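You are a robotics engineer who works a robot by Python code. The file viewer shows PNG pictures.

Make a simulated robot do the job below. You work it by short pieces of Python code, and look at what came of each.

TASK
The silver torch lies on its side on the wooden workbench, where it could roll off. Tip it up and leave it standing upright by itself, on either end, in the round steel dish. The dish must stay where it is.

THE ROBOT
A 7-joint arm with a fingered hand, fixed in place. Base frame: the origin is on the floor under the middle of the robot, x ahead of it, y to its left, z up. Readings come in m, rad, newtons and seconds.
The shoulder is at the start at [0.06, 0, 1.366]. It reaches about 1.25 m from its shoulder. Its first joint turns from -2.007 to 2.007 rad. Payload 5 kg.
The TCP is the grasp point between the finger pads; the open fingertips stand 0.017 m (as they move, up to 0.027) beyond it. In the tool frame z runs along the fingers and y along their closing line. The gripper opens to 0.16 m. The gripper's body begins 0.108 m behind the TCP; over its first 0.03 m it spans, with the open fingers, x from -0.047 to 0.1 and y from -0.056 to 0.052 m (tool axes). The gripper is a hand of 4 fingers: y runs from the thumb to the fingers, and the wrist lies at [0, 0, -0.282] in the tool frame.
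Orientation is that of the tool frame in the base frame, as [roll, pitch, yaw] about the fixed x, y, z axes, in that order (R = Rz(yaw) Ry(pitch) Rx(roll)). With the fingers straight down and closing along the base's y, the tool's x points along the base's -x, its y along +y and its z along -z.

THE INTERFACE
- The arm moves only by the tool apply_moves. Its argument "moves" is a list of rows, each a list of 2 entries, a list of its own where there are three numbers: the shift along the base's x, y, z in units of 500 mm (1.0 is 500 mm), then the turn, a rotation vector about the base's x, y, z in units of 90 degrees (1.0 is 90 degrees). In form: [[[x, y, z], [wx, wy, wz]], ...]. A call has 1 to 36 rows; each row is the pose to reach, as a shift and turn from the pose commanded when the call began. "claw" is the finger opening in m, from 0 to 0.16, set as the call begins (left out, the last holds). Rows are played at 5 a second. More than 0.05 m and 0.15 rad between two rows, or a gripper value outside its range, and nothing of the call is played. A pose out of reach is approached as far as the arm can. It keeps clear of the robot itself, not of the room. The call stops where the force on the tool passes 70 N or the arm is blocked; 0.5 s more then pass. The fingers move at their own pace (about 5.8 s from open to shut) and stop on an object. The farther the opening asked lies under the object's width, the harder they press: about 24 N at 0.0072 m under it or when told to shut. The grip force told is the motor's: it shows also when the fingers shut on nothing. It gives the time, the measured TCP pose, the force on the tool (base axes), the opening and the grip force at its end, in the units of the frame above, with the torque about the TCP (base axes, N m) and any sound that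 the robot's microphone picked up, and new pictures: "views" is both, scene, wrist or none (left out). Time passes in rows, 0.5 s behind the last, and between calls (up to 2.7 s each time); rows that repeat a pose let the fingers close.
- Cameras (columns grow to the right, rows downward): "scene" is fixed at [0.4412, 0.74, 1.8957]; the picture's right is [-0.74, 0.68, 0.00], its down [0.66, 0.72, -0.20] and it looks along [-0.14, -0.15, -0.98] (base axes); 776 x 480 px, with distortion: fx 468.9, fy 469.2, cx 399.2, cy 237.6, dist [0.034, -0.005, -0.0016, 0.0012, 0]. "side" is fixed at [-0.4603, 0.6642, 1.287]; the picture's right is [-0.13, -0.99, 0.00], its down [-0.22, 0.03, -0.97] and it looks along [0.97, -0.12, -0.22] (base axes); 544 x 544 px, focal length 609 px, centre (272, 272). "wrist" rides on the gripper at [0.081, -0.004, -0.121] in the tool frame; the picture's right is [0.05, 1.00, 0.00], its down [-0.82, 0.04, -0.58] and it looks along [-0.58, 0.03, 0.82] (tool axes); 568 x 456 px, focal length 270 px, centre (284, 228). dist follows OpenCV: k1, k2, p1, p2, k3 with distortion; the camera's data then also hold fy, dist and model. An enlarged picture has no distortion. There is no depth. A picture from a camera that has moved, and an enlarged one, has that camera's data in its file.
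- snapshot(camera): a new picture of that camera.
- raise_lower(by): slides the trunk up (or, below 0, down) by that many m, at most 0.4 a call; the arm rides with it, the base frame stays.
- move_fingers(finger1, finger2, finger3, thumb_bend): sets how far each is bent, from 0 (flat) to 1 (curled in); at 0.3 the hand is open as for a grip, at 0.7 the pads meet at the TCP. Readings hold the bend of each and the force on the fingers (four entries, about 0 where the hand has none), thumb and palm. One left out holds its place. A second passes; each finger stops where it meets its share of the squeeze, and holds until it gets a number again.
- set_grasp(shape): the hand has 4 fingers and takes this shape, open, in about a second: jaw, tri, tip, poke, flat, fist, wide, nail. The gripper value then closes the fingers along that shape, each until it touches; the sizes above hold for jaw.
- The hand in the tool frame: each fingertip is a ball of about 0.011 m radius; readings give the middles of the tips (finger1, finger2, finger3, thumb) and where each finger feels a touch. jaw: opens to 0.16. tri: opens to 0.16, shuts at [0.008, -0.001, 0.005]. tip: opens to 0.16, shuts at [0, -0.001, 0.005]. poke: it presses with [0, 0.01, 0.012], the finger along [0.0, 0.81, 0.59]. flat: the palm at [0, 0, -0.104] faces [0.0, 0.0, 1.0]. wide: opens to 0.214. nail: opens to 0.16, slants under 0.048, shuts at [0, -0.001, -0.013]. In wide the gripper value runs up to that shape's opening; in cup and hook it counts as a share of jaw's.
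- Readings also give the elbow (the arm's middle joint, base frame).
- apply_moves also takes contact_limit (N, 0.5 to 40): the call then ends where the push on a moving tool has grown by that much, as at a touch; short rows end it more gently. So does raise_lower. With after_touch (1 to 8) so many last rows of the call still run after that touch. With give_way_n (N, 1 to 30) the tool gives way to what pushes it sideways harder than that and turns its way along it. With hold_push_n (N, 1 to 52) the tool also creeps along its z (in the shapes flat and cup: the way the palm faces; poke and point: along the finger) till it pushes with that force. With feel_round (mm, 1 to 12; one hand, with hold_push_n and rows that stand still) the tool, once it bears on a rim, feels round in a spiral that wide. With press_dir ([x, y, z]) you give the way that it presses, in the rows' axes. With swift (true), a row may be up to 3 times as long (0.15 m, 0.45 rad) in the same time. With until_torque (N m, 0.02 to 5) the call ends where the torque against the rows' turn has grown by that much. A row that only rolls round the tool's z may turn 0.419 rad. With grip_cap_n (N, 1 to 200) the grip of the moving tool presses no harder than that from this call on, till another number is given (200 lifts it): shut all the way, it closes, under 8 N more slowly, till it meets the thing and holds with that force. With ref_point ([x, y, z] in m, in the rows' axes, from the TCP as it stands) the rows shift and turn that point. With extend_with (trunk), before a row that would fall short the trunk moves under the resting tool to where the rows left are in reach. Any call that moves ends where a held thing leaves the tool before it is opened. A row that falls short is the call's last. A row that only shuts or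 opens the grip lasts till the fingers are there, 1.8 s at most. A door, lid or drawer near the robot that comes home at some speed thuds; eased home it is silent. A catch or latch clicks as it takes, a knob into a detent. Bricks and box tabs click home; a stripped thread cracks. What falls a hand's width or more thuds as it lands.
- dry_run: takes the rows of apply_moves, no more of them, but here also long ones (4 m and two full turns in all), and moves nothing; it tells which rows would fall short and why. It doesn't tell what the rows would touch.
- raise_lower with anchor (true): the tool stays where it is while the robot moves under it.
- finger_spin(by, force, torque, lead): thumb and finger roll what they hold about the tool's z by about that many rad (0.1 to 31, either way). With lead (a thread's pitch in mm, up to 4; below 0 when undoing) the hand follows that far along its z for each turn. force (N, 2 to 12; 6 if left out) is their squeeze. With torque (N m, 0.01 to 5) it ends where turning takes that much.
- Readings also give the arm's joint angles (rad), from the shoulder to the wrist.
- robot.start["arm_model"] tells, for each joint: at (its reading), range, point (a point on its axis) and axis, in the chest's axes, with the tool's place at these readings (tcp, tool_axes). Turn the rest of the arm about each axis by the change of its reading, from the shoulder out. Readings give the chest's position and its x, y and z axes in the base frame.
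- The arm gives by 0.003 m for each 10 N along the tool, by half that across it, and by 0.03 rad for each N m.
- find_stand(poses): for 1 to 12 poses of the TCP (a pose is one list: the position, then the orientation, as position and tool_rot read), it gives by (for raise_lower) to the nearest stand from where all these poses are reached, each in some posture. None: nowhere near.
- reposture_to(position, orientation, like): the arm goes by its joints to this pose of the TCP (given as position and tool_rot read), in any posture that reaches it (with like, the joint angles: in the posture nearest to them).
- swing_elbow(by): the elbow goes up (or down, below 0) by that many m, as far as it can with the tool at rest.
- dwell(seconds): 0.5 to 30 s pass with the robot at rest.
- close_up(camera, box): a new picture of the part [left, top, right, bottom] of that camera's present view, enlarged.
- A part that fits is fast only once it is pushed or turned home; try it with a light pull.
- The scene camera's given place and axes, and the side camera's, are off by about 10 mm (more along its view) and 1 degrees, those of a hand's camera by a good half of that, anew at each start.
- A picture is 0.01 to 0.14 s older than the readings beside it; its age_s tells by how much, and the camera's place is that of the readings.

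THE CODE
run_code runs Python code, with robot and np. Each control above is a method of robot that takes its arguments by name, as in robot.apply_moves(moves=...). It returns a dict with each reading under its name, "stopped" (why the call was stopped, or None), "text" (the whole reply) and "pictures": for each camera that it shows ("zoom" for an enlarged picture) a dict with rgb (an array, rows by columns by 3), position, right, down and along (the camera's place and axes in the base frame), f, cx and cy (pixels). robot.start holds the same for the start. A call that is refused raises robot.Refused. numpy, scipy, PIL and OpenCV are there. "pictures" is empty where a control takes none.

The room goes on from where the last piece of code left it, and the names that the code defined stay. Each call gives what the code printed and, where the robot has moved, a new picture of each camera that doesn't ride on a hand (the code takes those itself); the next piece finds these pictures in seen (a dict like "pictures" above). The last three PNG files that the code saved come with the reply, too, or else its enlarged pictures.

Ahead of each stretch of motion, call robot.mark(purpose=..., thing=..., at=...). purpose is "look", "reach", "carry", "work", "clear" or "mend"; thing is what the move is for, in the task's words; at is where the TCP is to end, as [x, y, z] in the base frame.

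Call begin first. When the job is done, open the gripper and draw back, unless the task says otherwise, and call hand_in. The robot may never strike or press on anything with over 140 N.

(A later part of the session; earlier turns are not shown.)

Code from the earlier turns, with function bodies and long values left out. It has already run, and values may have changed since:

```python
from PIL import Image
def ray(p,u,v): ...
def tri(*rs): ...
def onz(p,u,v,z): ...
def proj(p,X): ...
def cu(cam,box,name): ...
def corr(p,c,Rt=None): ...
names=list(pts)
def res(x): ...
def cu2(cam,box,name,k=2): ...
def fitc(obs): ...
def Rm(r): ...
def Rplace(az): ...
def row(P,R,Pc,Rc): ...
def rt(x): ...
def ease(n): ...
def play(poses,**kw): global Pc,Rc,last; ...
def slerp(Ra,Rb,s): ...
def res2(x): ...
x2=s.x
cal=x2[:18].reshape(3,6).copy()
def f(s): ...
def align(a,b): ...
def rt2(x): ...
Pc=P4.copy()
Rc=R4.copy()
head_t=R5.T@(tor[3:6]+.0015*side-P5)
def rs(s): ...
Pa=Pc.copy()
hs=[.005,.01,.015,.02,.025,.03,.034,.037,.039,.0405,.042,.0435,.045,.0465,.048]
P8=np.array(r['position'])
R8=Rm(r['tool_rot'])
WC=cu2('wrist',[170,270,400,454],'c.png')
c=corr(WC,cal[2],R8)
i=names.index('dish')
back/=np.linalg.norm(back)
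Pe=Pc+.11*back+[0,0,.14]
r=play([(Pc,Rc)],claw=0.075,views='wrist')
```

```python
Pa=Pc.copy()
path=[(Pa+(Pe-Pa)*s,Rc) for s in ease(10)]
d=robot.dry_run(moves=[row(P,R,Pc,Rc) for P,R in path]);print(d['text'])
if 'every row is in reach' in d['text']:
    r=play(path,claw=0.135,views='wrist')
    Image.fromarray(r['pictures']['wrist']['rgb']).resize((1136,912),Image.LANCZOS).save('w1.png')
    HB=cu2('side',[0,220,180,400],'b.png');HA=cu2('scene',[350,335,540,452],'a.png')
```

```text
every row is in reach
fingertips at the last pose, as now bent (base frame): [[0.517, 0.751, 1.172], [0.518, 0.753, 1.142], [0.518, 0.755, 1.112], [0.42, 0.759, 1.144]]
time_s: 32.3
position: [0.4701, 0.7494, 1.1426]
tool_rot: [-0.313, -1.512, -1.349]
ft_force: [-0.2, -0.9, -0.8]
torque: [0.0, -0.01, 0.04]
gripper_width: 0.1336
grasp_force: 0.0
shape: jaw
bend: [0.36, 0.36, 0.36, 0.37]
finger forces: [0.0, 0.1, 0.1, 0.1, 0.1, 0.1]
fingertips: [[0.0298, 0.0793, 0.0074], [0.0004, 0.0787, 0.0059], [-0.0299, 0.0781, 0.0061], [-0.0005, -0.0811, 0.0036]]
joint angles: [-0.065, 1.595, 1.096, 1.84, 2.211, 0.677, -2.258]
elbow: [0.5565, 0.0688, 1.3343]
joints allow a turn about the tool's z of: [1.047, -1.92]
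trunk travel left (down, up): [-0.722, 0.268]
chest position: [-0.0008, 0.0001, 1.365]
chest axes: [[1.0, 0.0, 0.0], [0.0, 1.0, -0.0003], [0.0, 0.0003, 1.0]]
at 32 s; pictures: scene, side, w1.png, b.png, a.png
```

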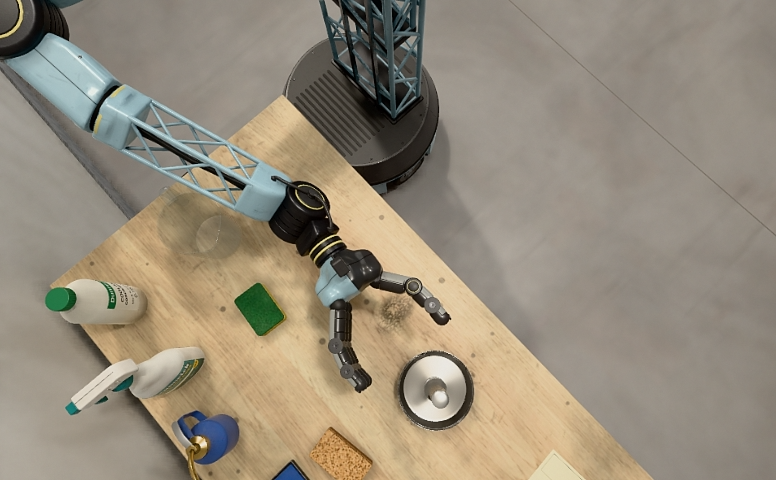

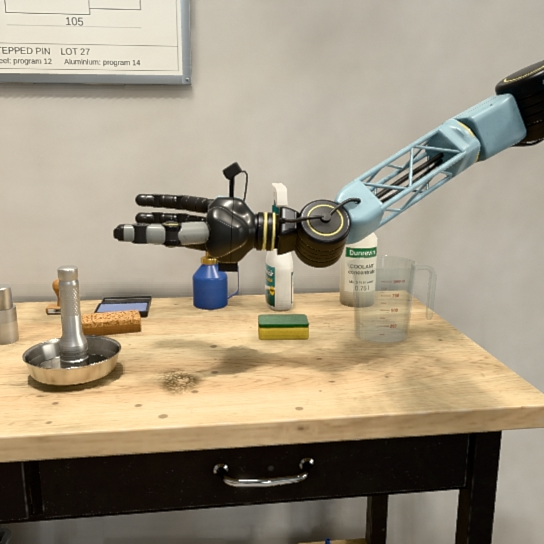

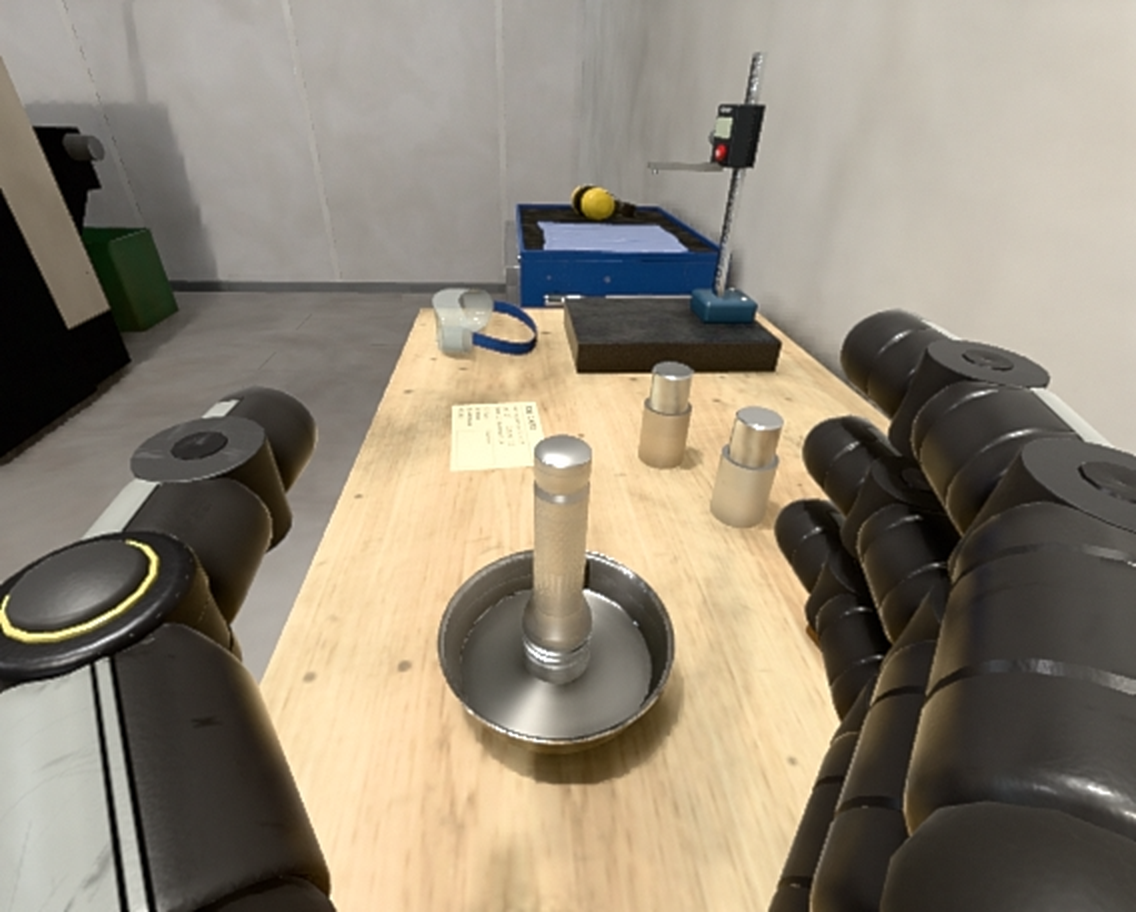

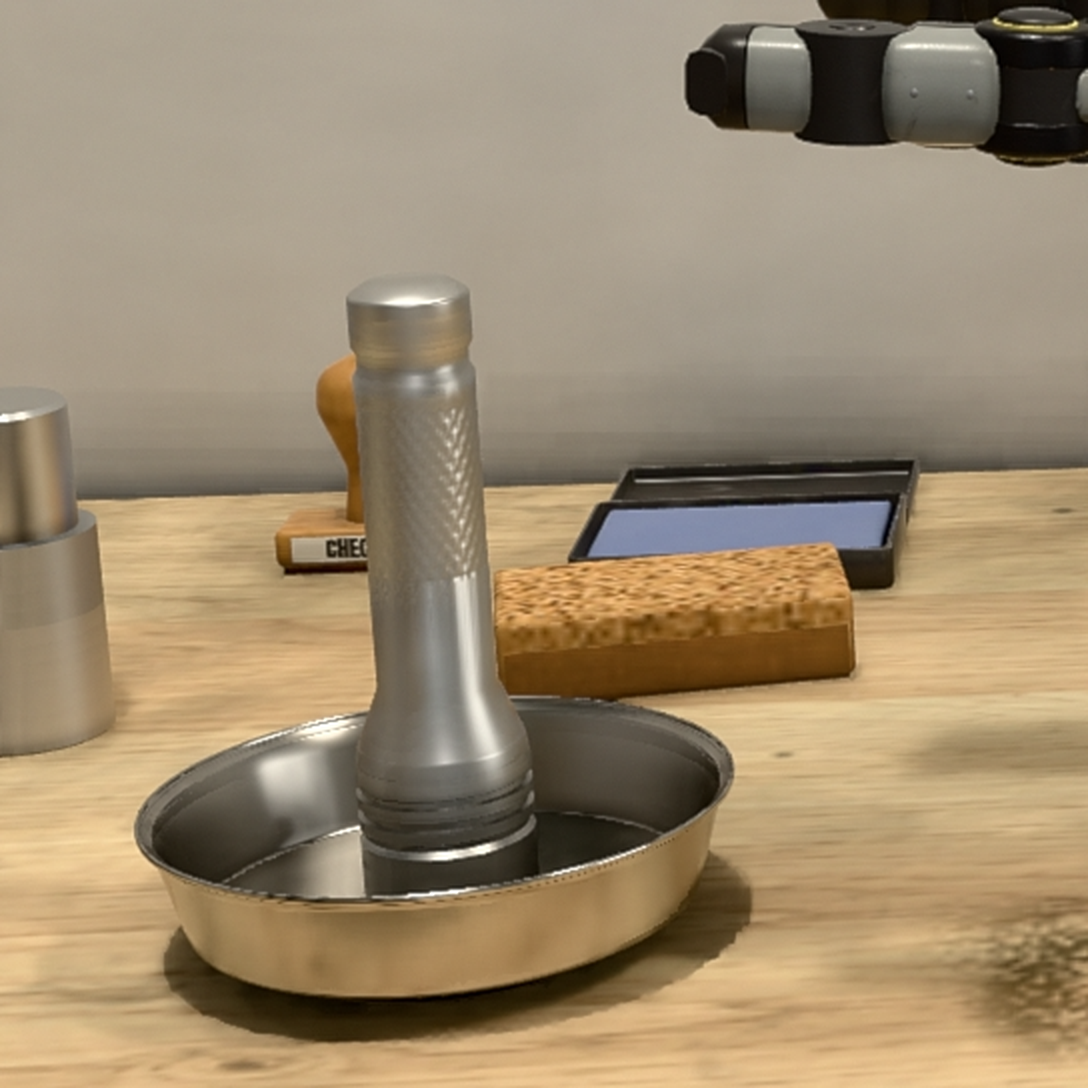

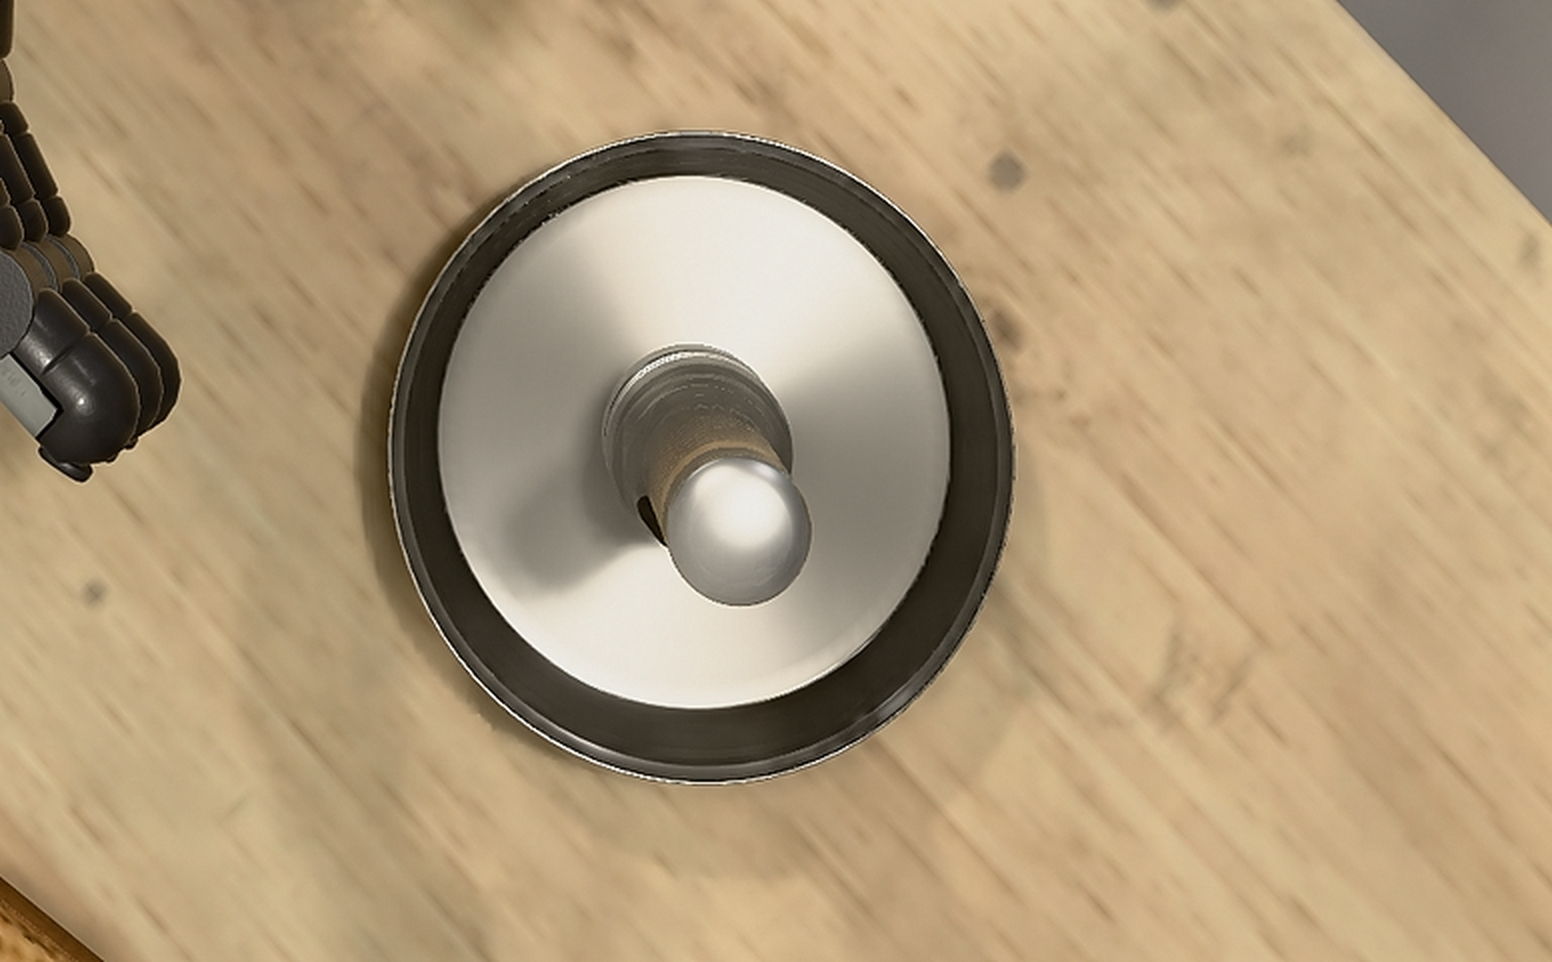

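Request:
hand_in()

```text
Handed in.
```

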